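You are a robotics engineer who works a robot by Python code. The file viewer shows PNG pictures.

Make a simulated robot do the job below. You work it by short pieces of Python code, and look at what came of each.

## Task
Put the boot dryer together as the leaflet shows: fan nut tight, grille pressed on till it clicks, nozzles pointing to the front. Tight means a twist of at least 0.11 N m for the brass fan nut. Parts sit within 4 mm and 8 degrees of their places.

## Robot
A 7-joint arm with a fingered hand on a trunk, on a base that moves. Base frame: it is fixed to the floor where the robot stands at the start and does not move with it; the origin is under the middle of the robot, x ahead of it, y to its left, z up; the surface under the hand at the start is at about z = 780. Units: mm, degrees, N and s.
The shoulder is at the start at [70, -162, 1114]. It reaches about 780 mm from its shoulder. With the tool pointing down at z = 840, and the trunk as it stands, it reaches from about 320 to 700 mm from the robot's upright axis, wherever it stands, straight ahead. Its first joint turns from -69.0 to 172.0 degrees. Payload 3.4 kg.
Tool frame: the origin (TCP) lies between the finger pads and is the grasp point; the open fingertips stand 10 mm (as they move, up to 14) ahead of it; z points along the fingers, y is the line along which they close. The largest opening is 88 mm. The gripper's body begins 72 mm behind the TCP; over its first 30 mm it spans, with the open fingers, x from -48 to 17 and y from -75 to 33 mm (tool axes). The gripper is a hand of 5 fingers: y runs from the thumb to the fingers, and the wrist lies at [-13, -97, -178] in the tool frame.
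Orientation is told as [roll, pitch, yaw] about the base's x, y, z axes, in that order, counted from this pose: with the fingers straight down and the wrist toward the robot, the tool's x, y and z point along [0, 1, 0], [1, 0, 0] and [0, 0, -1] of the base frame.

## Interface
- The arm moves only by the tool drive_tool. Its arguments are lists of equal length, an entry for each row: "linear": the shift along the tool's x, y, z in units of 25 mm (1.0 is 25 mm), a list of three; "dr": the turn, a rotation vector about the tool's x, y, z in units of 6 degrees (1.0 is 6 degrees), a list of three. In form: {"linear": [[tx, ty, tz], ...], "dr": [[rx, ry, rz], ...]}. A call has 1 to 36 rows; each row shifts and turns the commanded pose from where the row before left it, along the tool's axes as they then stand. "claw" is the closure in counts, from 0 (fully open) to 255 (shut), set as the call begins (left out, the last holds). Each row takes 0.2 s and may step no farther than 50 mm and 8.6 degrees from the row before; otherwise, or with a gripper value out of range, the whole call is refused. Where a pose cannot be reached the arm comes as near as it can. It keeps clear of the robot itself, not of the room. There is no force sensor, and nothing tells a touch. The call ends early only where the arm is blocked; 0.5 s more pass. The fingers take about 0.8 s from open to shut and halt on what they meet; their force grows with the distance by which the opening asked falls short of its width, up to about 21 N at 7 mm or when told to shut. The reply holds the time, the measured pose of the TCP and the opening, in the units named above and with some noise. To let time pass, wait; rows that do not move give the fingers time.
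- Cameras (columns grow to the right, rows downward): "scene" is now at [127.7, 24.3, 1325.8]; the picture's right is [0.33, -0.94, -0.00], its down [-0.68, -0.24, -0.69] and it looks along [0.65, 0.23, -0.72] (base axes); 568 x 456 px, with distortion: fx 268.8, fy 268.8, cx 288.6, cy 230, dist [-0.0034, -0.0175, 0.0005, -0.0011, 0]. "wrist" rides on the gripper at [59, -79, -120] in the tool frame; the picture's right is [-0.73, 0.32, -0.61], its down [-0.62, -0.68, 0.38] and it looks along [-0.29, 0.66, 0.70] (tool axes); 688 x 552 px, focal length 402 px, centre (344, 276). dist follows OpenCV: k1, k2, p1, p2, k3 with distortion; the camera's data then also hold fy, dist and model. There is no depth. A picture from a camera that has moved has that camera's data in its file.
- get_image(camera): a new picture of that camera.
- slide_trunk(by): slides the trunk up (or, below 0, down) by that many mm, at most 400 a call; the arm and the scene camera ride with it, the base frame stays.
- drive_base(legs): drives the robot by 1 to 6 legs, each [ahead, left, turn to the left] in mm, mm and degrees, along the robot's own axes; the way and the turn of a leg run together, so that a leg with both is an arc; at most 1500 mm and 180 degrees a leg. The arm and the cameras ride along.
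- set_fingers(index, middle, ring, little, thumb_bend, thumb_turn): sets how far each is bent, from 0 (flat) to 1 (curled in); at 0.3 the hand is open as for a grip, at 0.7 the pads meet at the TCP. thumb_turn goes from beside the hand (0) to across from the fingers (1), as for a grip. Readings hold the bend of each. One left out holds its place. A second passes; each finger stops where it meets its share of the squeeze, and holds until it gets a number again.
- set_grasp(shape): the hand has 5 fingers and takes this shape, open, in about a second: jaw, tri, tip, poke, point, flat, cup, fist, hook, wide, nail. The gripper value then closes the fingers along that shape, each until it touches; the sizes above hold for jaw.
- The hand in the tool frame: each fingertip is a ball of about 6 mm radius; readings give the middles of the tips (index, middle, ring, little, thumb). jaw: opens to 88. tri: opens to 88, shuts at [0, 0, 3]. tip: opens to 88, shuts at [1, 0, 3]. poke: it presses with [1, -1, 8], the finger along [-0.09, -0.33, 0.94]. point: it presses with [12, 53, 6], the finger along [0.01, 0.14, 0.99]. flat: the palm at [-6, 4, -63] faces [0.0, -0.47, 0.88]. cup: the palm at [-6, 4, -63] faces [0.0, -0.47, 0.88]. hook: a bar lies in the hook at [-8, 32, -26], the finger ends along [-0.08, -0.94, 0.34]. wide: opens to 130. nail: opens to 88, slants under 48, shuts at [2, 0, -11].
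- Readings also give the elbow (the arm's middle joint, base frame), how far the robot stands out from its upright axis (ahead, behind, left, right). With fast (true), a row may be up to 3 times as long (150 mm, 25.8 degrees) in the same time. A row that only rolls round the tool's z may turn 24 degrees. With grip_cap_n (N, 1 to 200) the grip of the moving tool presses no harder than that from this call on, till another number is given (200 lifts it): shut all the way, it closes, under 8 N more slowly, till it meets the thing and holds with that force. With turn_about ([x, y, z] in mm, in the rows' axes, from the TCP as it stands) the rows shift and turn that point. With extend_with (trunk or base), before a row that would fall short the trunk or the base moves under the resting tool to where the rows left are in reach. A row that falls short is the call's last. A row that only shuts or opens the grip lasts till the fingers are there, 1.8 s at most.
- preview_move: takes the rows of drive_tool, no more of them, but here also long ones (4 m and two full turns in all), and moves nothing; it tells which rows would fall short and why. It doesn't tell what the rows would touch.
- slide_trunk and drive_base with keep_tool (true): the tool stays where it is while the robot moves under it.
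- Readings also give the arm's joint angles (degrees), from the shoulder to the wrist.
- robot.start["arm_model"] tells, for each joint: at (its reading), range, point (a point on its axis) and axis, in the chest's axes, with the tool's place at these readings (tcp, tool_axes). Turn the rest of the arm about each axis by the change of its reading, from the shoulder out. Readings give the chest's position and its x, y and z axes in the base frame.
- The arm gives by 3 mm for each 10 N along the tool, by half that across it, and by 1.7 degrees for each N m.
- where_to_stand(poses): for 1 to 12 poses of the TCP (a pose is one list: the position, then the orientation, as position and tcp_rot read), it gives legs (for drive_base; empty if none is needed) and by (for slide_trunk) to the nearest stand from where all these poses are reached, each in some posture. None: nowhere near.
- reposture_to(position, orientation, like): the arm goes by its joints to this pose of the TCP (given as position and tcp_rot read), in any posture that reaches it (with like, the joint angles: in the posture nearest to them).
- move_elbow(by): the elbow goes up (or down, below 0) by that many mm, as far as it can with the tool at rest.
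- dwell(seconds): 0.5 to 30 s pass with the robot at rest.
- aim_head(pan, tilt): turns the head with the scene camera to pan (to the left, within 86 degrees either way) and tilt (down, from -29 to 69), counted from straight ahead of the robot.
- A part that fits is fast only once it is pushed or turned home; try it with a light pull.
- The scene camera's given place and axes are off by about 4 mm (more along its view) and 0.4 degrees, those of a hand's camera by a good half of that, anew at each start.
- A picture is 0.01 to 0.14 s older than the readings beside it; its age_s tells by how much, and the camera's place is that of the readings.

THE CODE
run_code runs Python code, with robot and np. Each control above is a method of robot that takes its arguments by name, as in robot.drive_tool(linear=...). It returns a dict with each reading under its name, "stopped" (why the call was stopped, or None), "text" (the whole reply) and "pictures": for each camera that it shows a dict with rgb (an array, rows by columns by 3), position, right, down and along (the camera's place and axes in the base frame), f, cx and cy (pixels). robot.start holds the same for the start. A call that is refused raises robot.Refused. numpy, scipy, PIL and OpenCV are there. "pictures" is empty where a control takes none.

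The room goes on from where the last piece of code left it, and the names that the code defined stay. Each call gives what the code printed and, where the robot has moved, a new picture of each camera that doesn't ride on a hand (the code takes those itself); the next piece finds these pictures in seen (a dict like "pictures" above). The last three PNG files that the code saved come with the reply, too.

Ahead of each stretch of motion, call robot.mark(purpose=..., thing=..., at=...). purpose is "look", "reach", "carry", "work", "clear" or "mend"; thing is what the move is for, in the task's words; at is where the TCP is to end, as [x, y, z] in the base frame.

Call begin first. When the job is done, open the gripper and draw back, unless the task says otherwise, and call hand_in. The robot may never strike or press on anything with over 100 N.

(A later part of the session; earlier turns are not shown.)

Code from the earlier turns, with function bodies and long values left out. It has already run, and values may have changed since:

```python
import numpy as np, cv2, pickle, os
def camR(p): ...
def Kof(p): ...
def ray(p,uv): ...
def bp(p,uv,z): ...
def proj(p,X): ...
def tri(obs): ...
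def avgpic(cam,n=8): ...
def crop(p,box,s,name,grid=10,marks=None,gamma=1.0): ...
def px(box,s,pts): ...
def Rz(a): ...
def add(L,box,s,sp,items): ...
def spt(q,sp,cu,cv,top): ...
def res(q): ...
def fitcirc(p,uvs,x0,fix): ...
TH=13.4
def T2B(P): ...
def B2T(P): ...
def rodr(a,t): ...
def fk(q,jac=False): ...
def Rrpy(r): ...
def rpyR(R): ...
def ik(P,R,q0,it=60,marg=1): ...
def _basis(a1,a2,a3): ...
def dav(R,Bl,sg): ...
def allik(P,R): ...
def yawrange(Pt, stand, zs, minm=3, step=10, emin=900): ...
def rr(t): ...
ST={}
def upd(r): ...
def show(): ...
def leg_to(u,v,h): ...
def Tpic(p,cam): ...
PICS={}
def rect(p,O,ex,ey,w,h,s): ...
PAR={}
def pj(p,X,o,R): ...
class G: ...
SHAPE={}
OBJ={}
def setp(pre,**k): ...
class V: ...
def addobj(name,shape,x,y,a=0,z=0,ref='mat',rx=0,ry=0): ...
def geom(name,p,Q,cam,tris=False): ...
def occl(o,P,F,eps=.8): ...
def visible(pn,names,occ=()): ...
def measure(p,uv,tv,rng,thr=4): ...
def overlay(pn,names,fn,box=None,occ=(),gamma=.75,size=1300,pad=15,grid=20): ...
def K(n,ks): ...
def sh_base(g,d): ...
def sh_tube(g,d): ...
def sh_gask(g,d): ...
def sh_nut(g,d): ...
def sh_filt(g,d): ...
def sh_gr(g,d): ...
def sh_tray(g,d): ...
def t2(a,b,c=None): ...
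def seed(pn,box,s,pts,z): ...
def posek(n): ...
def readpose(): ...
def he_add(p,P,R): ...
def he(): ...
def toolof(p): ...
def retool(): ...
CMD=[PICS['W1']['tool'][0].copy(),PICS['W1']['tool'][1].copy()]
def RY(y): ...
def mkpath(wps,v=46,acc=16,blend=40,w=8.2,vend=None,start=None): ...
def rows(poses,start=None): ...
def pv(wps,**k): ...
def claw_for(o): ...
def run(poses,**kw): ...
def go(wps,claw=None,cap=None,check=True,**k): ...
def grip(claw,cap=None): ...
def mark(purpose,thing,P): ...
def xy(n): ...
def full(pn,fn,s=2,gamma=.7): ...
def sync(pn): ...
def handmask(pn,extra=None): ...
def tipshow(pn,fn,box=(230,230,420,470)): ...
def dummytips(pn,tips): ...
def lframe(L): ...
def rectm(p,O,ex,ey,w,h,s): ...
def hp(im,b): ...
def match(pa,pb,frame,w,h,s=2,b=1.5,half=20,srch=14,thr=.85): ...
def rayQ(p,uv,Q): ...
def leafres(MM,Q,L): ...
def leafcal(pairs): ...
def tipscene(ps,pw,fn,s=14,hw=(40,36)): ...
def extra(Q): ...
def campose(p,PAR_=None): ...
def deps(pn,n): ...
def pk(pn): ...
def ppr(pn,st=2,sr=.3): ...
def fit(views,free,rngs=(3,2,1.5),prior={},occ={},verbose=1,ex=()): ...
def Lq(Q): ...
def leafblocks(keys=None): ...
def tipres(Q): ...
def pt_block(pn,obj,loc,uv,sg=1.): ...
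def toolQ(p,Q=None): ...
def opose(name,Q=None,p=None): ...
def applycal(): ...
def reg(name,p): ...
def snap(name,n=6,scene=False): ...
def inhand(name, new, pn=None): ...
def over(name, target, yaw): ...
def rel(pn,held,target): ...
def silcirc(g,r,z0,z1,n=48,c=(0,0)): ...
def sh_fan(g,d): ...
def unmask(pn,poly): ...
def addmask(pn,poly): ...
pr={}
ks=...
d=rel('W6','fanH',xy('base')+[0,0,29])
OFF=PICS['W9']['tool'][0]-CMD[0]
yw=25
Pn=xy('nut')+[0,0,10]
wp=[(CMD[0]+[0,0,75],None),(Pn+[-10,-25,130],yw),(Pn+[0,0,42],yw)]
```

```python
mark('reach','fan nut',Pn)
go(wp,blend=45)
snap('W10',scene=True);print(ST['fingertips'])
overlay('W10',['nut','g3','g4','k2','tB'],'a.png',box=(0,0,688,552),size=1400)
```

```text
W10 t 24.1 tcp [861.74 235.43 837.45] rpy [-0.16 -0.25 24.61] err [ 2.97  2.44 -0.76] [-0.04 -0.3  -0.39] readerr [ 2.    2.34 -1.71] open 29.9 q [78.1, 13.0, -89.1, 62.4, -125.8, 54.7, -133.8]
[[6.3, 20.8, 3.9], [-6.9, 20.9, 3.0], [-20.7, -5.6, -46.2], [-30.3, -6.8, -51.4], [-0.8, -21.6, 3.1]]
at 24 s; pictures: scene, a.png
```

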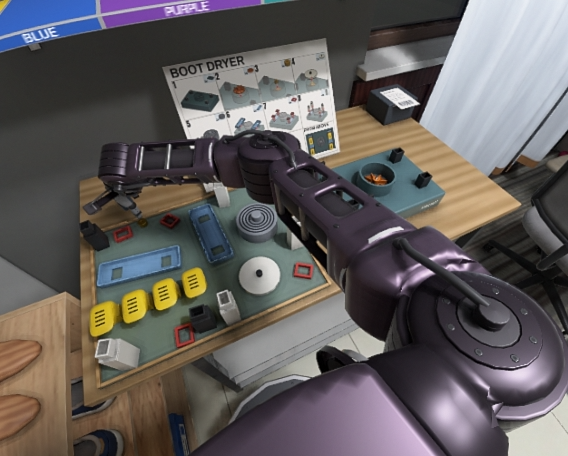

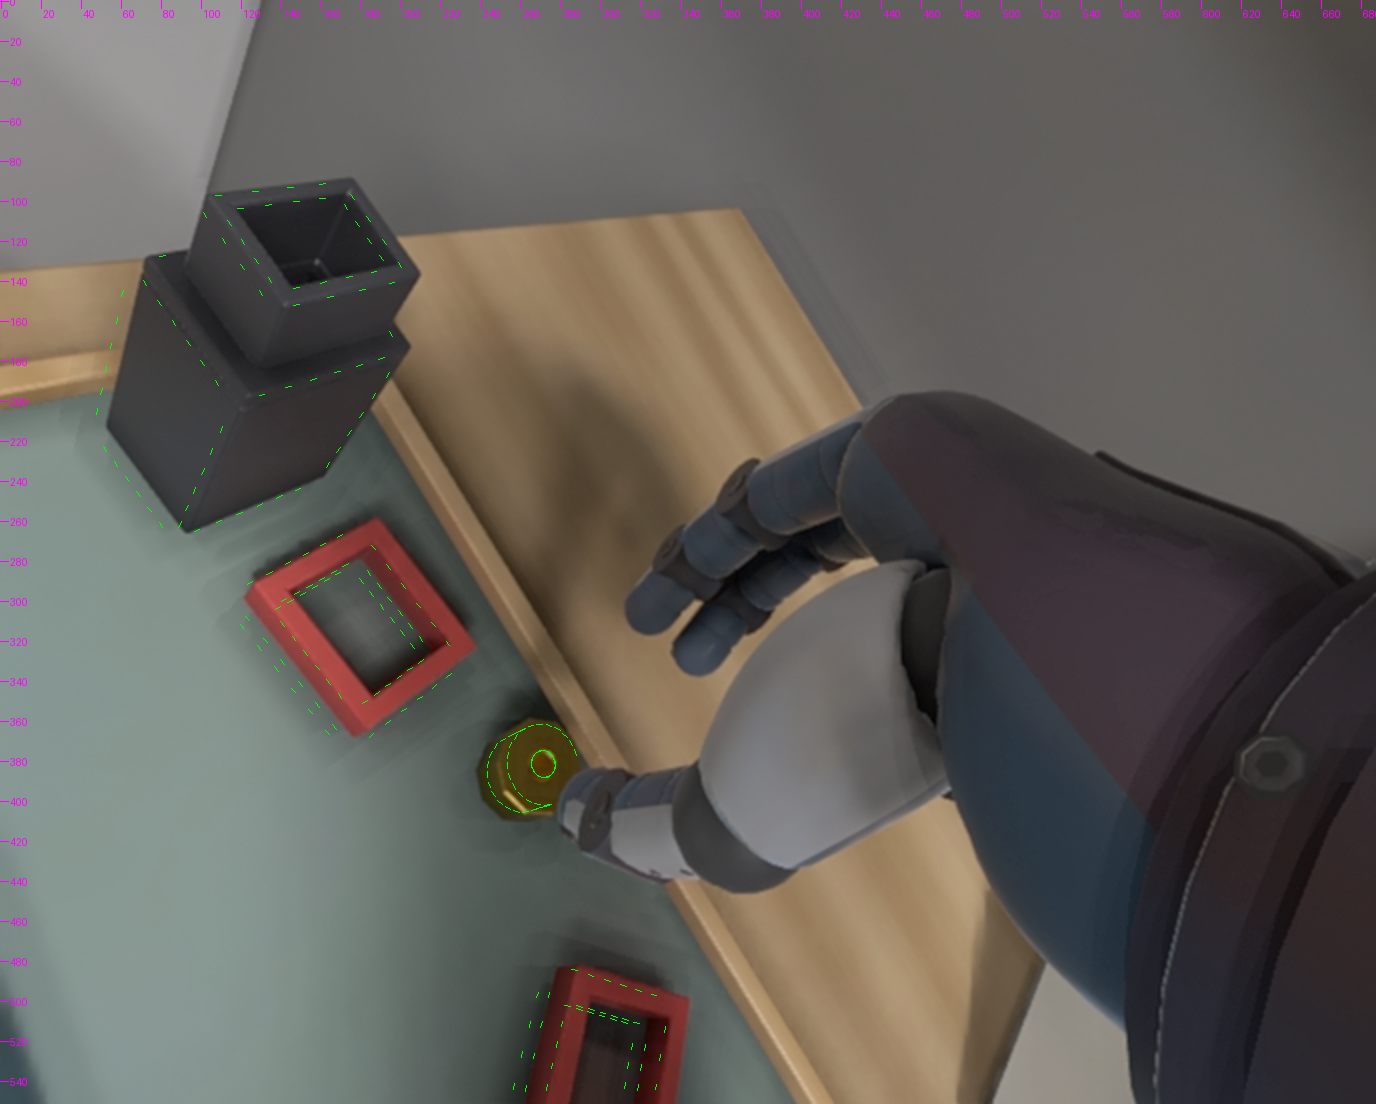

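```python
crop(PICS['W10'],(225,345,310,425),14,'a.png',gamma=.5,grid=5)
setp('Kt',pu=20.1,pv=26,t=3,su=27,sv=33.3,hp=17)
PR={'mat.z':(PAR['mat.z'],.01)}
fit({'W10':['k2','g4']},K('k2','x y a')+K('g4','x y a'),rngs=(6,4,3,2))
fit({'W10':['k2','g4','g3']},K('k2','x y a')+K('g4','x y a')+K('g3','x y a')+K('Gk','su sv iu iv h')+K('Kt','su sv h hp'),rngs=(4,3,2,1.5),prior={'Kt.su':(27,.3),'Kt.sv':(33.3,.3)})
overlay('W10',['g3','g4','k2'],'b.png',box=(40,80,260,380))
```

```text
[k2] x=837.93 y=328.49 a=-84.36(0.4) [g4] x=840.22 y=279.47 a=6.81(0.5)
W10/k2 n39 0.38 | W10/g4 n38 0.35
 [k2] x=837.73 y=328.06 a=-84.86(0.3) [g4] x=843.04 y=280.79 a=6.65 [g3] x=836.39 y=170.96 a=-53.40(0.5) [Gk] su=31.00 sv=39.11 iu=21.51 iv=26.67 h=0.00 [Kt] su=26.63 sv=32.80 h=53.89(0.3) hp=17.89
W10/k2 n53 0.23 | W10/g4 n74 0.06 | W10/g3 n46 0.12
at 24 s; pictures: a.png, b.png
```

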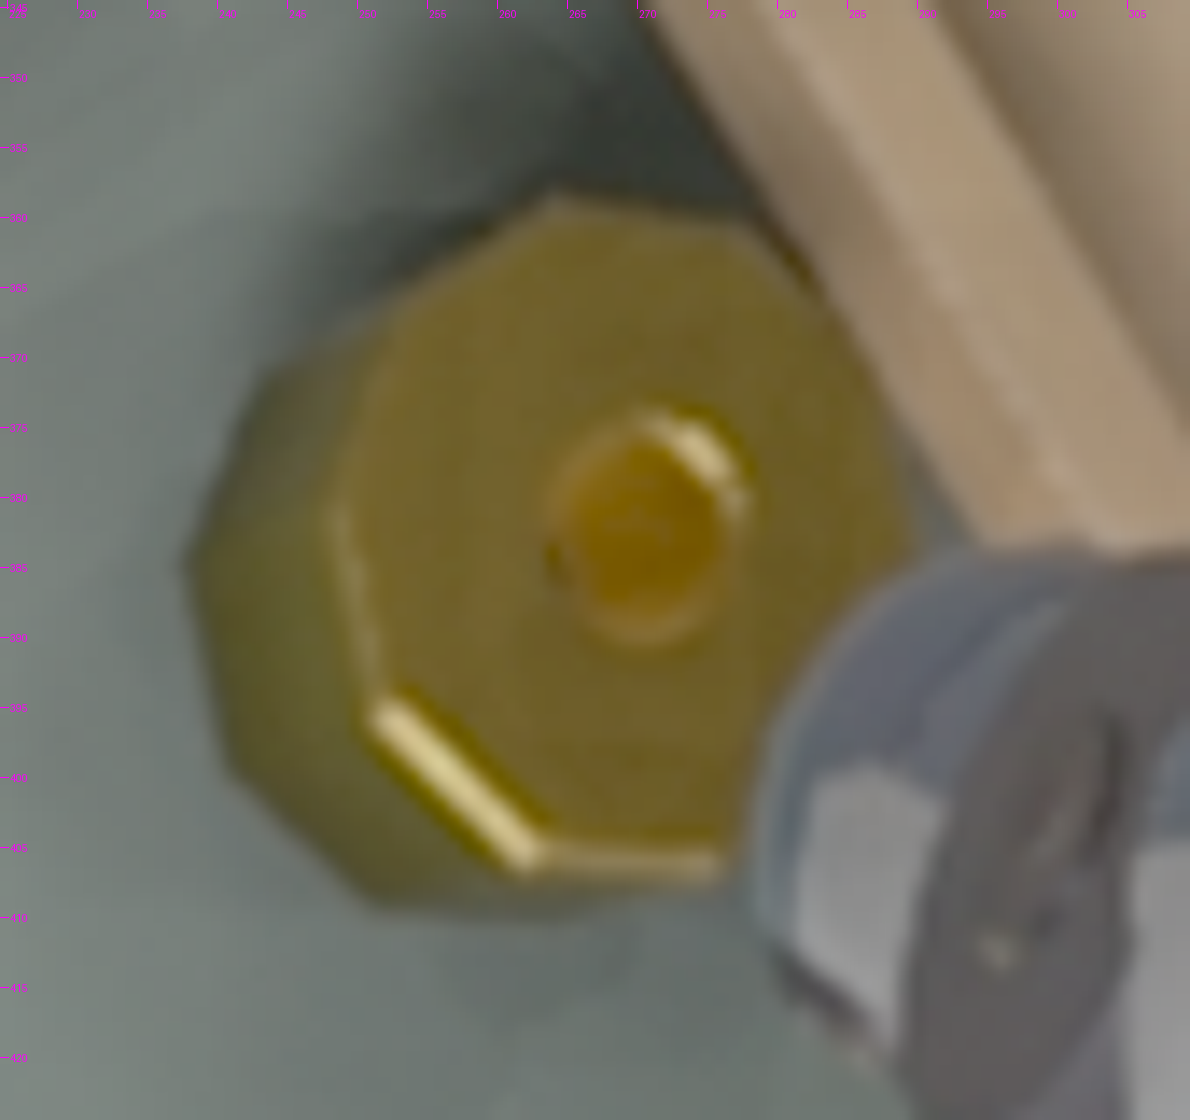

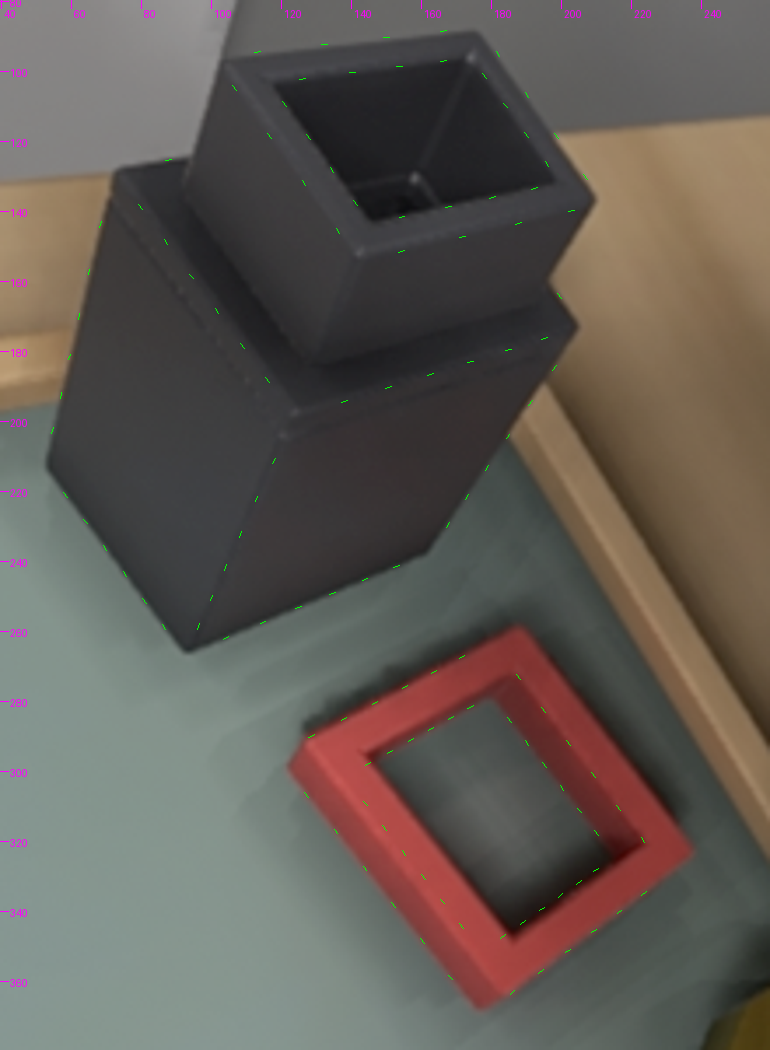

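```python
def silrect(g,sx,sy,z0,z1,c=(0,0),inner=False,n=6,m=.15):
    C=g.rc(sx,sy,0,c)
    for i in range(4):
        a,b=C[i],C[(i+1)%4];mid=(a+b)/2;nn=np.array([(b-a)[1],-(b-a)[0]]);nn/=np.linalg.norm(nn)
        f=nn@(g.cam[:2]-mid[:2])*(-1 if inner else 1);z=z1+(z0-z1)/(1+np.exp(-np.clip(f/2,-30,30)))
        g.line(a+[0,0,z],b+[0,0,z],n,m)
G.silrect=silrect
def sh_gask(g,d):
    g.box(d.su,d.sv,0,d.h,hole=(d.iu,d.iv),bot=False,top=False,vert=False,inner=False)
    g.silrect(d.su,d.sv,0,d.h,n=10);g.silrect(d.iu,d.iv,0,d.h,inner=True,n=8,m=.2)
SHAPE['Gk']=sh_gask
def sh_nut(g,d):
    g.cyl(d.r*.95,0,d.h,ri=d.ri,n=16,sil=0,bot=False,top=False)
    A=np.radians(np.arange(11)*36);U=np.c_[np.cos(A),np.sin(A)]*d.r
    for i in range(10):
        mid=(U[i]+U[i+1])/2;f=mid/np.linalg.norm(mid)@(g.cam[:2]-mid);z=d.h-d.h/(1+np.exp(-np.clip(f/2,-30,30)))
        g.line(np.r_[U[i],z],np.r_[U[i+1],z],3,.25)
SHAPE['N']=sh_nut
def ptf(pn,obj,fl,uv,sg=1.):
    def f(Q):
        R,t=opose(obj,Q,PICS[pn]);o,Rc=campose(PICS[pn],Q);loc=np.array(fl(V(Q,OBJ[obj]['shape'])),float).reshape(-1,3)
        return (pj(PICS[pn],loc@R.T+t,o,Rc)-np.array(uv).reshape(-1,2)).ravel()*.5/sg
    return (f,deps(pn,obj))
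setp('Gk',h=6);setp('g4',x=841,y=280)
gp=px((40,80),3.5,[(287,767),(305,735),(521,624),(694,852),(482,1011),(364,752),(512,936),(646,844)])
gl=lambda d:[(-d.su/2,d.sv/2,0),(-d.su/2,d.sv/2,d.h),(d.su/2,d.sv/2,d.h),(d.su/2,-d.sv/2,d.h),(-d.su/2,-d.sv/2,0),(-d.iu/2,d.iv/2,d.h),(-d.iu/2,-d.iv/2,d.h),(d.iu/2,-d.iv/2,d.h)]
fit({},K('g4','x y a')+K('Gk','su sv iu iv h'),rngs=(3,3,3),ex=[ptf('W10','g4',gl,gp,.5)])
fit({'W10':['g4','g3']},K('g4','x y a')+K('g3','x y a')+K('Gk','su sv iu iv h'),rngs=(5,3,2,1.5),ex=[ptf('W10','g4',gl,gp,.5)])
top=[(264,358),(277.5,360),(276,407),(262.5,407),(251,395.5),(248,380.5),(252,366.5)];ti=[0,-1,-5,-6,3,2,1]
bot=[(243,371),(237.3,385),(240.3,399.7),(251,409.7)];bi=[1,2,3,4]
nl=lambda d:[(d.r*np.cos(np.radians(36*i)),d.r*np.sin(np.radians(36*i)),d.h) for i in ti]+[(d.r*np.cos(np.radians(36*i)),d.r*np.sin(np.radians(36*i)),0) for i in bi]
c=bp(PICS['W10'],top[0],PAR['mat.z']+10)-xy('nut');setp('nut',a=np.degrees(np.arctan2(c[1],c[0])));setp('N',r=10.8,h=11)
b=ptf('W10','nut',nl,top+bot,.5)
fit({},K('nut','x y a')+K('N','r h'),rngs=(3,3,3),ex=[b]);print(b[0](PAR))
fit({'W10':['nut']},K('nut','x y a')+K('N','r h ri'),rngs=(2,1.5),ex=[b])
overlay('W10',['nut','g4'],'a.png',box=(110,245,310,425))
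```

```text
[g4] x=842.99 y=280.24 a=6.68 [Gk] su=30.23(0.3) sv=36.93 iu=21.31(0.3) iv=27.44(0.3) h=9.29(0.5)

 [g4] x=843.00 y=280.20 a=6.65 [g3] x=836.06 y=170.85 a=-53.13(0.6) [Gk] su=30.64 sv=36.78 iu=21.69 iv=27.45 h=9.25(0.3)
W10/g4 n54 0.19 | W10/g3 n39 0.19
 [nut] x=857.81 y=233.00 a=70.21(0.4) [N] r=11.11 h=10.34(0.3)

[ 0.12  0.53 -0.2   0.34  0.21  0.15 -0.21 -0.71  0.06  0.38 -0.62 -0.31  0.59 -0.61 -0.61 -0.03 -0.14 -0.18  0.3   0.24  0.47  0.21]
 [nut] x=857.83 y=232.96 a=70.10(0.4) [N] r=11.10 h=10.30 ri=2.98
W10/nut n34 0.18
at 24 s; pictures: a.png
```

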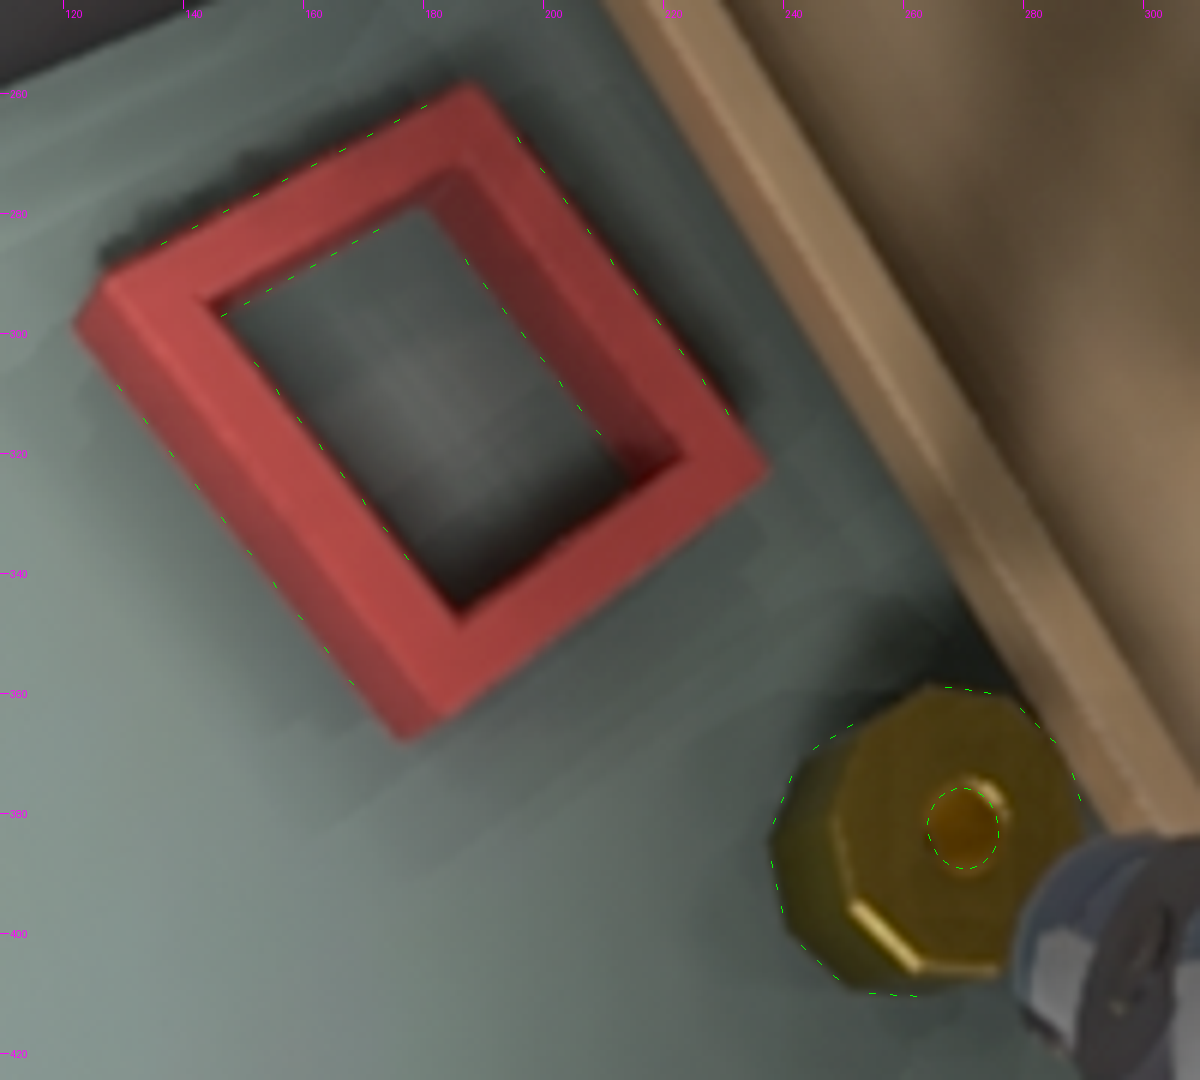

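```python
p=PICS['W10'];mz=PAR['mat.z']
crop(p,(150,160,350,400),5,'a.png',gamma=.6)
for nm,pts in[('inner foot',[(200,0)])]:pass
# rim lines through the enlarged crop
for nm,P,hs in[('rim dark edge',[(610,0),(900,470)],(0,3,6)),('rim top inner',[(660,0),(1075,740)],(4,7,10)),('rim top outer',[(715,0),(1195,745)],(4,7,10))]:
    for h in hs: print(nm,h,bp(p,px((110,245),6,P),mz+h)[:,0])
p=PICS['W2']
for nm,P,hs in[('W2 rim dark edge',[(0,150),(270,360)],(0,3,6)),('W2 rim top outer',[(0,108),(290,338)],(4,7,10))]:
    for h in hs: print(nm,h,bp(p,px((0,0),2,P),mz+h)[:,:2].ravel())
pr={**ppr('W10',1.2,.15),'Kt.su':(27,.1),'Kt.sv':(33.3,.1),'Kt.hp':(17,.2)}
sv=dict(PAR)
fit({'W10':['k2']},K('k2','x y z a')+K('Kt','h'),rngs=(3,2,1.5),prior={'k2.z':(0,3)})
PAR.update(sv);setp('Kt',su=27,sv=33.3,hp=17)
fit({'W10':['k2']},K('k2','x y z a')+K('Kt','h'),rngs=(3,2,1.5),prior={'k2.z':(0,3)})
PAR.update(sv)
```

```text
rim dark edge 0 [875.84 876.05]
rim dark edge 3 [873.91 874.12]
rim dark edge 6 [871.97 872.18]
rim top inner 4 [877.37 874.27]
rim top inner 7 [875.36 872.32]
rim top inner 10 [873.36 870.37]
rim top outer 4 [882.03 884.12]
rim top outer 7 [879.94 881.99]
rim top outer 10 [877.85 879.87]
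W2 rim dark edge 0 [872.74 133.33 874.01  65.73]
W2 rim dark edge 3 [870.65 131.45 871.9   64.96]
W2 rim dark edge 6 [868.56 129.58 869.79  64.19]
W2 rim top outer 4 [878.7  138.86 880.13  65.86]
W2 rim top outer 7 [876.47 136.86 877.87  65.07]
W2 rim top outer 10 [874.23 134.85 875.61  64.28]
 [k2] x=838.15 y=328.52 z=-1.40(0.5) a=-85.10(0.3) [Kt] h=54.67(0.3)
W10/k2 n53 0.12
 [k2] x=839.06 y=329.37 z=-3.36(0.5) a=-84.82(0.3) [Kt] h=56.24(0.3)
W10/k2 n55 0.12
at 24 s; pictures: a.png
```

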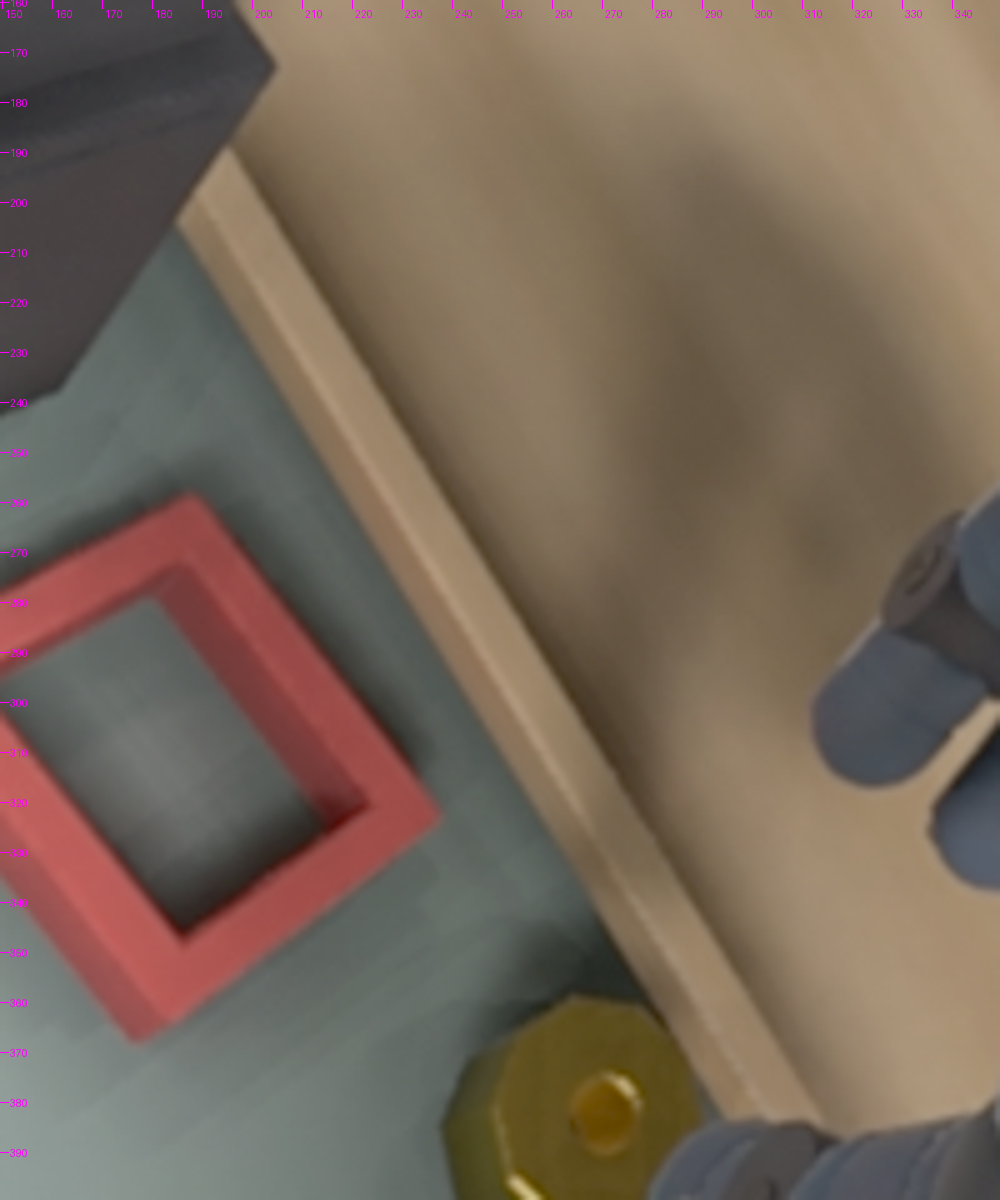

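```python
setp('Kt',su=26.9,sv=33.2,hp=17)
pr={**ppr('W10',1.2,.15)}
fit({'W10':['k2','g4','g3','nut'],'S0':['k2','g3','g4'],'S1':['k2','g3','g4']},pk('W10')+K('k2','x y a')+K('g3','x y a')+K('g4','x y a')+K('nut','x y a')+K('Kt','h')+K('N','r h')+K('Gk','su sv iu iv h'),rngs=(2,1.5,1.5),prior=pr,ex=[b,ptf('W10','g4',gl,gp,.5)])
OFF=PICS['W10']['tool'][0]-CMD[0];print(OFF)
def resync(pn):
    CMD[0]=PICS[pn]['tool'][0]+(CMD[0]-PICS[pn]['cmd'][0]);PICS[pn]['cmd']=(PICS[pn]['tool'][0].copy(),PICS[pn]['cmd'][1])
resync('W10')
Pn=xy('nut')+[-1,0,10.5]
for y in(70,78,85): pv([(Pn+[0,0,14],y),(Pn,y)])
```

```text
[W10] tx=-2.78(0.5) ty=-1.10(0.5) tz=1.64(0.5) rx=0.08 ry=-0.01 rz=-0.03 [k2] x=835.81(0.5) y=327.89(0.4) a=-84.63(0.4) [g3] x=833.89(0.5) y=169.21(0.5) a=-53.18(0.6) [g4] x=841.03(0.5) y=279.54(0.4) a=6.60 [nut] x=855.95(0.5) y=231.86(0.4) a=70.07(0.4) [Kt] h=55.35(0.3) [N] r=11.20 h=10.41 [Gk] su=30.95 sv=37.15 iu=21.87 iv=27.71 h=9.32(0.3)
W10/k2 n56 0.23 | W10/g4 n54 0.20 | W10/g3 n39 0.18 | W10/nut n33 0.18 | S0/k2 n58 0.28 | S0/g3 n67 0.56 | S0/g4 n67 0.38 | S1/k2 n65 0.28 | S1/g3 n64 0.31 | S1/g4 n64 0.19
[0.2  1.47 0.87]
9 rows: would fall short: row 5, 6, 7, 8 (row 5: joint 7 at its end (1 is at the shoulder); short by 3.0 mm and 4.0 degrees; another posture of the arm reaches the last pose; with extend_with the robot looks for a place from which the rows are in reach)
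fingertips at the last pose, as now bent (base frame): [[775.0, 446.0, 790.0], [789.0, 444.0, 791.0], [799.0, 416.0, 840.0], [808.0, 414.0, 846.0], [777.0, 402.0, 791.0]]
10 rows: would fall short: row 5, 6, 7, 8, 9 (row 5: joint 7 at its end (1 is at the shoulder); short by 3.0 mm and 4.0 degrees; another posture of the arm reaches the last pose; with extend_with the robot looks for a place from which the rows are in reach)
fingertips at the last pose, as now bent (base frame): [[772.0, 445.0, 790.0], [786.0, 445.0, 791.0], [800.0, 419.0, 840.0], [809.0, 418.0, 846.0], [780.0, 402.0, 791.0]]
11 rows: would fall short: row 5, 6, 7, 8, 9, 10 (row 5: joint 7 at its end (1 is at the shoulder); short by 2.0 mm and 4.0 degrees; the last pose is in reach with the trunk moved by -50.0 mm; with extend_with the robot looks for a place from which the rows are in reach)
fingertips at the last pose, as now bent (base frame): [[769.0, 444.0, 789.0], [783.0, 446.0, 790.0], [801.0, 421.0, 840.0], [810.0, 421.0, 846.0], [782.0, 402.0, 791.0]]
at 24 s; pictures: scene
```

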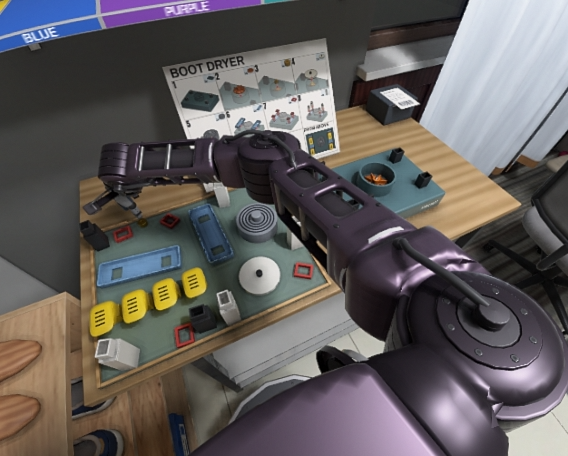

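```python
def standnow():
    c=B2T(ST['chest position']);return (c[0],c[1],ST['robot x, y, heading'][2]-TH),c[2]
def sols(P,y,st=None,zs=None):
    if st is None: st,z=standnow();zs=zs or z
    Pc=Rz(-st[2])@(np.array(P,float)-[st[0],st[1],zs]);Q,E,m=allik(Pc,Rz(-st[2])@RY(y))
    Ew=E@Rz(st[2]).T+[st[0],st[1],zs];k=(Q[:,2]<0)&(Q[:,0]>0)&(Ew[:,2]>930)&(np.hypot(E[:,0],E[:,1])>190)&(m>2)
    return Q[k],Ew[k],m[k]
def yr(P,st=None,zs=None):
    o=[]
    for br in(1,-1):
        s=''
        for y in range(-180,180,10):
            Q,E,m=sols(P,y,st,zs);s+='#' if (Q[:,5]*br>0).any() else '.'
        o.append('|'.join(s[i:i+9] for i in range(0,36,9)))
    return '   '.join(o)
pts={'nut':(856,232,797),'k2':(836,328,830),'g4':(841,280,797),'g3':(834,169,797),'w4':(841,30,850),'tA':(756,90,797),'tB':(731,251,797),'gr':(730,-21,825),'filt':(598,24,805),'g1':(574,-68,797),'g2':(547,197,797),'w1':(646,-83,850),'w2':(544,103,850),'w3':(546,295,850),'k1':(550,153,830),'n1':(620,150,840),'n4':(620,314,840),'well':(694,-326,865),'BRlo':(746,-431,850),'BRhi':(746,-431,1040),'FLlo':(642,-221,850),'FLhi':(642,-221,980),'trR':(694,-431,850),'trL':(694,-221,850)}
for k,P in pts.items():print('%5s'%k,yr(P))
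Q,E,m=sols(Pn,75);print(np.c_[Q,E,m])
```

```text
nut .........|......###|########.|.........   .........|......###|########.|.........
   k2 .........|........#|#######..|.........   .........|........#|#######..|.........
   g4 .........|.......##|########.|.........   .........|.......##|########.|.........
   g3 .........|...######|#########|##.......   .........|...######|#########|##.......
   w4 .........|..#######|#########|##.......   .........|..#######|#########|##.......
   tA .........|.########|#########|######...   .........|.########|#########|######...
   tB .........|...######|#########|######...   .........|...######|#########|######...
   gr .........|.########|#########|#######..   .........|.########|#########|#######..
 filt #########|####.....|....#####|#########   #########|###......|....#####|#########
   g1 ######...|.........|....##..#|#########   ######...|.........|....###.#|#########
   g2 #########|#########|#########|#########   #########|##.......|#########|#########
   w1 .........|.........|####..###|########.   .........|.........|####..###|########.
   w2 #########|######...|.........|#########   #########|######...|.........|#########
   w3 ###......|........#|#########|#########   ###......|........#|#########|#########
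   k1 #########|#########|#......##|#########   #########|###......|#......##|#########
   n1 #########|#########|#########|#########   #######..|.....####|#########|#########
   n4 .........|.......##|#########|#########   .........|.......##|#########|#########
 well .........|...######|#########|.........   .........|...######|#########|.........
 BRlo .......##|######...|####.....|.........   .......##|######...|####.....|.........
 BRhi .........|.....###.|###......|.........   .........|.....####|###......|.........
 FLlo .........|.....####|#########|###......   .........|.....####|#########|###......
 FLhi .........|....#####|#########|#........   .........|....#####|#########|#........
  trR .........|#########|#####....|.........   .........|#########|#####....|.........
  trL .........|.....#.##|#########|###......   .........|.....#.##|#########|###......
[[  70.71    5.21  -69.33   29.76  -87.1    56.11  128.53  614.65   12.4  1021.76   24.89]
 [  69.62    4.75  -64.37   29.76  -91.91   57.5   128.54  613.27   13.69 1018.3    23.5 ]
 [  68.58    4.19  -59.43   29.76  -96.65   58.89  128.42  611.83   15.28 1015.     22.11]
 [  67.59    3.55  -54.51   29.76 -101.32   60.26  128.17  610.34   17.15 1011.88   20.74]
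 [  66.66    2.83  -49.6    29.76 -105.95   61.61  127.79  608.81   19.3  1008.97   19.39]
 [  65.79    2.03  -44.7    29.76 -110.52   62.92  127.3   607.25   21.71 1006.27   18.08]
 [  65.      1.16  -39.82   29.76 -115.06   64.2   126.7   605.68   24.36 1003.83   16.8 ]
 [  64.28    0.22  -34.95   29.76 -119.56   65.44  126.    604.1    27.22 1001.64   15.56]
 [  63.65   -0.77  -30.09   29.76 -124.04   66.62  125.19  602.53   30.28  999.74   14.38]
 [  63.1    -1.82  -25.25   29.76 -128.5    67.74  124.3   600.97   33.52  998.13   13.26]
 [  62.64   -2.9   -20.41   29.76 -132.94   68.79  123.33  599.45   36.91  996.83   12.21]
 [  62.28   -4.02  -15.57   29.76 -137.37   69.77  122.27  597.97   40.42  995.85   11.23]
 [  62.01   -5.17  -10.73   29.76 -141.79   70.67  121.15  596.55   44.03  995.19   10.33]
 [  61.84   -6.33   -5.89   29.76 -146.21   71.48  119.96  595.19   47.7   994.86    9.52]
 [  61.76   -7.51   -1.04   29.76 -150.63   72.21  118.72  593.91   51.42  994.87    8.79]
 [  86.55    0.5  -143.55   29.76   -2.22   42.28  110.25  622.42   30.07 1073.15    3.45]
 [  85.81    1.42 -138.68   29.76   -8.54   42.41  112.31  622.81   27.02 1070.7     8.32]
 [  84.99    2.27 -133.79   29.76  -14.83   42.69  114.32  623.07   24.16 1068.     13.21]
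 [  84.11    3.05 -128.89   29.76  -21.05   43.12  116.26  623.19   21.53 1065.08   18.11]
 [  83.16    3.75 -123.97   29.76  -27.19   43.69  118.1   623.17   19.14 1061.96   23.03]
 [  82.15    4.37 -119.04   29.76  -33.24   44.39  119.83  623.02   17.01 1058.65   27.37]
 [  81.1     4.89 -114.1    29.76  -39.17   45.21  121.42  622.72   15.16 1055.2    27.76]
 [  80.      5.33 -109.14   29.76  -44.98   46.14  122.86  622.3    13.59 1051.61   27.76]
 [  78.86    5.67 -104.17   29.76  -50.66   47.17  124.14  621.74   12.32 1047.93   27.76]
 [  77.7     5.91  -99.2    29.76  -56.22   48.28  125.25  621.06   11.37 1044.18   27.76]
 [  76.53    6.05  -94.22   29.76  -61.65   49.47  126.2   620.25   10.73 1040.38   27.76]
 [  75.34    6.08  -89.23   29.76  -66.95   50.72  126.99  619.33   10.42 1036.57   27.76]
 [  74.16    6.01  -84.25   29.76  -72.14   52.02  127.61  618.3    10.43 1032.77   27.76]
 [  72.99    5.85  -79.27   29.76  -77.22   53.36  128.07  617.17   10.77 1029.02   27.64]
 [  71.83    5.58  -74.29   29.76  -82.21   54.73  128.37  615.95   11.43 1025.34   26.27]
 [  70.71    5.21  -69.33   29.76   92.9   -56.11  -51.47  614.65   12.4  1021.76   24.89]
 [  69.62    4.75  -64.37   29.76   88.09  -57.5   -51.46  613.27   13.69 1018.3    23.5 ]
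 [  68.58    4.19  -59.43   29.76   83.35  -58.88  -51.58  611.83   15.28 1015.     22.12]
 [  67.59    3.55  -54.51   29.76   78.68  -60.26  -51.83  610.34   17.15 1011.88   20.74]
 [  66.66    2.83  -49.6    29.76   74.05  -61.6   -52.21  608.81   19.3  1008.97   19.4 ]
 [  65.79    2.03  -44.7    29.76   69.48  -62.92  -52.7   607.25   21.71 1006.27   18.08]
 [  65.      1.16  -39.82   29.76   64.94  -64.2   -53.3   605.68   24.36 1003.83   16.8 ]
 [  64.28    0.22  -34.95   29.76   60.44  -65.44  -54.    604.1    27.22 1001.64   15.56]
 [  63.65   -0.77  -30.09   29.76   55.96  -66.62  -54.81  602.53   30.28  999.74   14.38]
 [  63.1    -1.82  -25.25   29.76   51.5   -67.73  -55.7   600.97   33.52  998.13   13.27]
 [  62.64   -2.9   -20.41   29.76   47.06  -68.79  -56.67  599.45   36.91  996.83   12.21]
 [  62.28   -4.02  -15.57   29.76   42.63  -69.77  -57.73  597.97   40.42  995.85   11.23]
 [  62.01   -5.17  -10.73   29.76   38.21  -70.66  -58.85  596.55   44.03  995.19   10.34]
 [  61.84   -6.33   -5.89   29.76   33.79  -71.48  -60.04  595.19   47.7   994.86    9.52]
 [  61.76   -7.51   -1.04   29.76   29.37  -72.21  -61.28  593.91   51.42  994.87    8.79]
 [  84.11    3.05 -128.89   29.76  158.95  -43.12  -63.74  623.19   21.53 1065.08    5.05]
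 [  83.16    3.75 -123.97   29.76  152.81  -43.68  -61.9   623.17   19.14 1061.96   11.19]
 [  82.15    4.37 -119.04   29.76  146.76  -44.38  -60.17  623.02   17.01 1058.65   17.24]
 [  81.1     4.89 -114.1    29.76  140.83  -45.2   -58.58  622.72   15.16 1055.2    23.17]
 [  80.      5.33 -109.14   29.76  135.02  -46.14  -57.14  622.3    13.59 1051.61   27.76]
 [  78.86    5.67 -104.17   29.76  129.34  -47.17  -55.86  621.74   12.32 1047.93   27.76]
 [  77.7     5.91  -99.2    29.76  123.78  -48.28  -54.75  621.06   11.37 1044.18   27.76]
 [  76.53    6.05  -94.22   29.76  118.35  -49.47  -53.8   620.25   10.73 1040.38   27.76]
 [  75.34    6.08  -89.23   29.76  113.05  -50.72  -53.01  619.33   10.42 1036.57   27.76]
 [  74.16    6.01  -84.25   29.76  107.86  -52.02  -52.39  618.3    10.43 1032.77   27.76]
 [  72.99    5.85  -79.27   29.76  102.78  -53.36  -51.93  617.17   10.77 1029.02   27.64]
 [  71.83    5.58  -74.29   29.76   97.79  -54.73  -51.63  615.95   11.43 1025.34   26.27]]
at 24 s; pictures: none, as the robot has not moved
```

```python
HANDPTS=np.array([[6,21,9],[-7,21,9],[0,-21,9],[-30,0,-40],[-48,35,-60],[20,40,-60],[20,-57,-60],[75,-79,-110],[59,-95,-120],[-48,-75,-100]],float)
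def simj(q0,q1,n=12):
    st,zs=standnow();out=[]
    for f in np.linspace(0,1,n+1):
        P,R=fk(np.array(q0)*(1-f)+np.array(q1)*f);P=Rz(st[2])@P+[st[0],st[1],zs];R=Rz(st[2])@R;H=P+HANDPTS@R.T
        print('%.2f'%f,P.round(),'minz %.0f maxu %.0f maxz %.0f'%(H[:,2].min(),H[:,0].max(),H[:,2].max()),'v',H[:,1].min().round(),H[:,1].max().round())
Q,E,m=sols(Pn+[0,0,50],75);k=np.where(Q[:,5]<0)[0];j=k[np.argmin(np.abs(Q[k,2]+80))];qT=Q[j];print(qT)
simj(ST['joint angles'],qT)
```

```text
[ 77.97  10.43 -81.75  39.97 102.35 -55.47 -43.18]
0.00 [861. 238. 838.] minz 829 maxu 912 maxz 957 v 164.0 274.0
0.08 [832. 290. 851.] minz 838 maxu 890 maxz 994 v 188.0 305.0
0.17 [820. 333. 888.] minz 872 maxu 879 maxz 1034 v 215.0 348.0
0.25 [830. 360. 939.] minz 897 maxu 891 maxz 1067 v 238.0 373.0
0.33 [860. 364. 988.] minz 922 maxu 910 maxz 1081 v 228.0 376.0
0.42 [ 905.  346. 1022.] minz 948 maxu 931 maxz 1074 v 193.0 362.0
0.50 [ 951.  312. 1031.] minz 966 maxu 968 maxz 1054 v 157.0 331.0
0.58 [ 988.  270. 1014.] minz 948 maxu 1002 maxz 1053 v 129.0 304.0
0.67 [1005.  232.  975.] minz 926 maxu 1016 maxz 1046 v 114.0 285.0
0.75 [997. 206. 925.] minz 904 maxu 1008 maxz 1025 v 113.0 266.0
0.83 [964. 198. 879.] minz 863 maxu 977 maxz 996 v 123.0 253.0
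0.92 [914. 209. 849.] minz 836 maxu 938 maxz 967 v 140.0 260.0
1.00 [855. 232. 847.] minz 838 maxu 910 maxz 967 v 147.0 276.0
at 24 s; pictures: none, as the robot has not moved
```

```python
crop(PICS['S0'],(180,5,400,60),6,'a.png',grid=10);crop(PICS['W10s'],(0,0,220,60),6,'b.png',grid=10)
Q0,E,m=sols(CMD[0]+[-10,0,60],35);k=np.where(Q0[:,5]>0)[0];q0=Q0[k[np.argmin(np.abs(Q0[k,2]+89))]];print(q0)
Q,E,m=sols(Pn+[0,0,70],75);k=np.where(Q[:,5]<0)[0];j=k[np.argmin(np.abs(Q[k,2]+85))];qT=Q[j];print(qT)
simj(q0,qT)
```

```text
[  86.24   17.8   -91.25   69.48 -112.74   54.59 -144.79]
[ 81.8   11.6  -87.5   42.24 107.75 -54.71 -41.58]
0.00 [849. 234. 899.] minz 890 maxu 905 maxz 1019 v 152.0 274.0
0.08 [820. 286. 914.] minz 902 maxu 885 maxz 1054 v 176.0 304.0
0.17 [808. 327. 952.] minz 937 maxu 867 maxz 1093 v 202.0 345.0
0.25 [ 819.  352. 1001.] minz 959 maxu 882 maxz 1125 v 226.0 368.0
0.33 [ 851.  356. 1046.] minz 978 maxu 905 maxz 1136 v 217.0 370.0
0.42 [ 897.  340. 1075.] minz 999 maxu 928 maxz 1123 v 185.0 356.0
0.50 [ 946.  308. 1079.] minz 1013 maxu 962 maxz 1101 v 152.0 327.0
0.58 [ 984.  270. 1056.] minz 989 maxu 998 maxz 1092 v 125.0 301.0
0.67 [1002.  234. 1012.] minz 962 maxu 1013 maxz 1081 v 111.0 285.0
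0.75 [995. 210. 958.] minz 937 maxu 1006 maxz 1057 v 111.0 268.0
0.83 [964. 202. 908.] minz 892 maxu 976 maxz 1024 v 122.0 255.0
0.92 [914. 211. 874.] minz 862 maxu 937 maxz 991 v 139.0 261.0
1.00 [855. 232. 867.] minz 858 maxu 910 maxz 987 v 147.0 276.0
at 24 s; pictures: a.png, b.png
```

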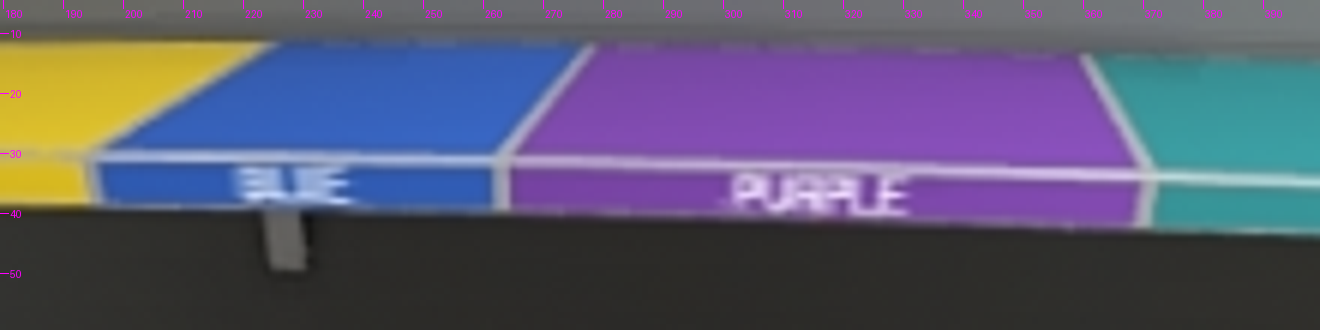

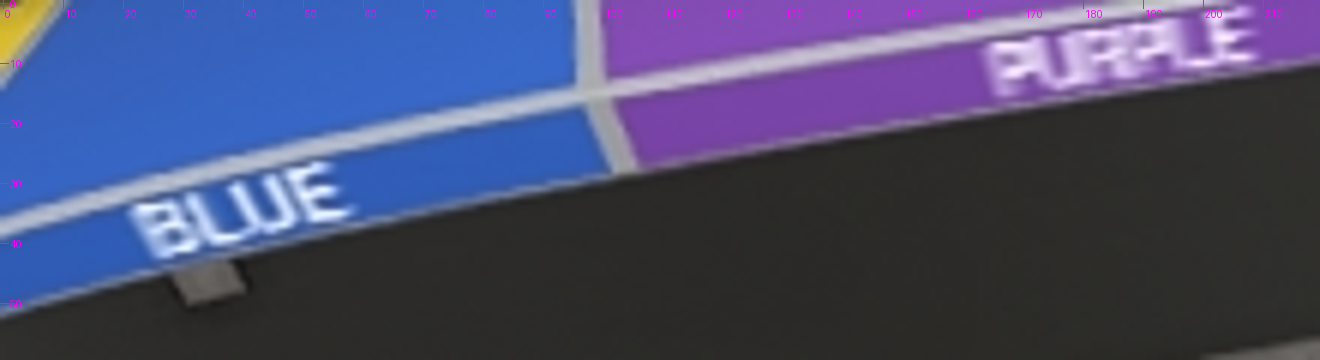

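```python
for a,b_ in[((500,208),(626,171)),((500,160),(593,94)),((287,271),(217,301))]:
    print(tri([(PICS['S0'],px((180,5),6,a)[0]),(PICS['W10s'],px((0,0),6,b_)[0])]))
```

```text
(array([ 841.68,  122.13, 1184.91]), [0.044412149060137324, 0.07073299162749631])
(array([ 851.05,  122.83, 1198.18]), [0.00013267709296492343, 0.0003084590412452526])
(array([1116.59,  289.75, 1100.82]), [0.03526923933538371, 0.05420203161429162])
at 24 s; pictures: none, as the robot has not moved
```

```python
mark('reach','fan nut',Pn)
go([(CMD[0]+[-8,0,48],30)])
Pt=Pn+[0,0,58]
Q,E,m=sols(Pt,76);k=np.where(Q[:,5]<0)[0];qT=Q[k[np.argmin(np.abs(Q[k,2]+85))]];print(ST['joint angles'],qT)
try:
    r=upd(robot.reposture_to(position=[float(x) for x in T2B(Pt)],orientation=[0,0,76+TH],like=[float(x) for x in qT]));print(r['text'])
    CMD[0]=Pt.copy();CMD[1]=RY(76)
    snap('W11');overlay('W11',['nut','g3','g4','k2'],'a.png',box=(0,0,688,552),size=1400)
except robot.Refused as e: print('refused',e)
```

```text
[82.7, 16.0, -87.5, 68.3, -120.1, 58.0, -139.3] [ 80.47  10.55 -86.96  39.75 108.38 -54.8  -44.76]
time: 30.1
position: [778.1, 423.3, 854.2]
tcp_rot: [0.2, 0.1, 89.5]
opening: 29.9
shape: tri
bend: [0.56, 0.57, 0.95, 0.96, 0.56, 1.0]
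fingertips: [[6.3, 20.8, 3.9], [-6.9, 20.9, 3.0], [-20.7, -5.6, -46.2], [-30.3, -6.8, -51.4], [-0.8, -21.6, 3.1]]
joint angles: [80.1, 10.2, -84.6, 39.7, 105.9, -56.0, -44.1]
elbow: [611.7, 132.3, 1057.9]
trunk travel left (down, up): [-600.0, 340.0]
robot x, y, heading: [196.2, 149.7, 24.7]
stands out: [701.0, 261.0, 261.0, 261.0]
chest position: [195.2, 148.7, 1111.6]
chest axes: [[0.9095, 0.4158, -0.0013], [-0.4158, 0.9095, 0.001], [0.0016, -0.0003, 1.0]]
head pan, tilt: [-36.1, 53.9]
W11 t 30.1 tcp [853.59 231.43 855.5 ] rpy [ 0.17 -0.02 75.9 ] err [-1.36 -0.43  0.79] [ 0.06  0.15 -0.1 ] readerr [ 0.07 -0.4  -0.51] open 29.9 q [80.1, 10.2, -84.6, 39.7, 105.9, -56.0, -44.1]
at 30 s; pictures: scene, a.png
```

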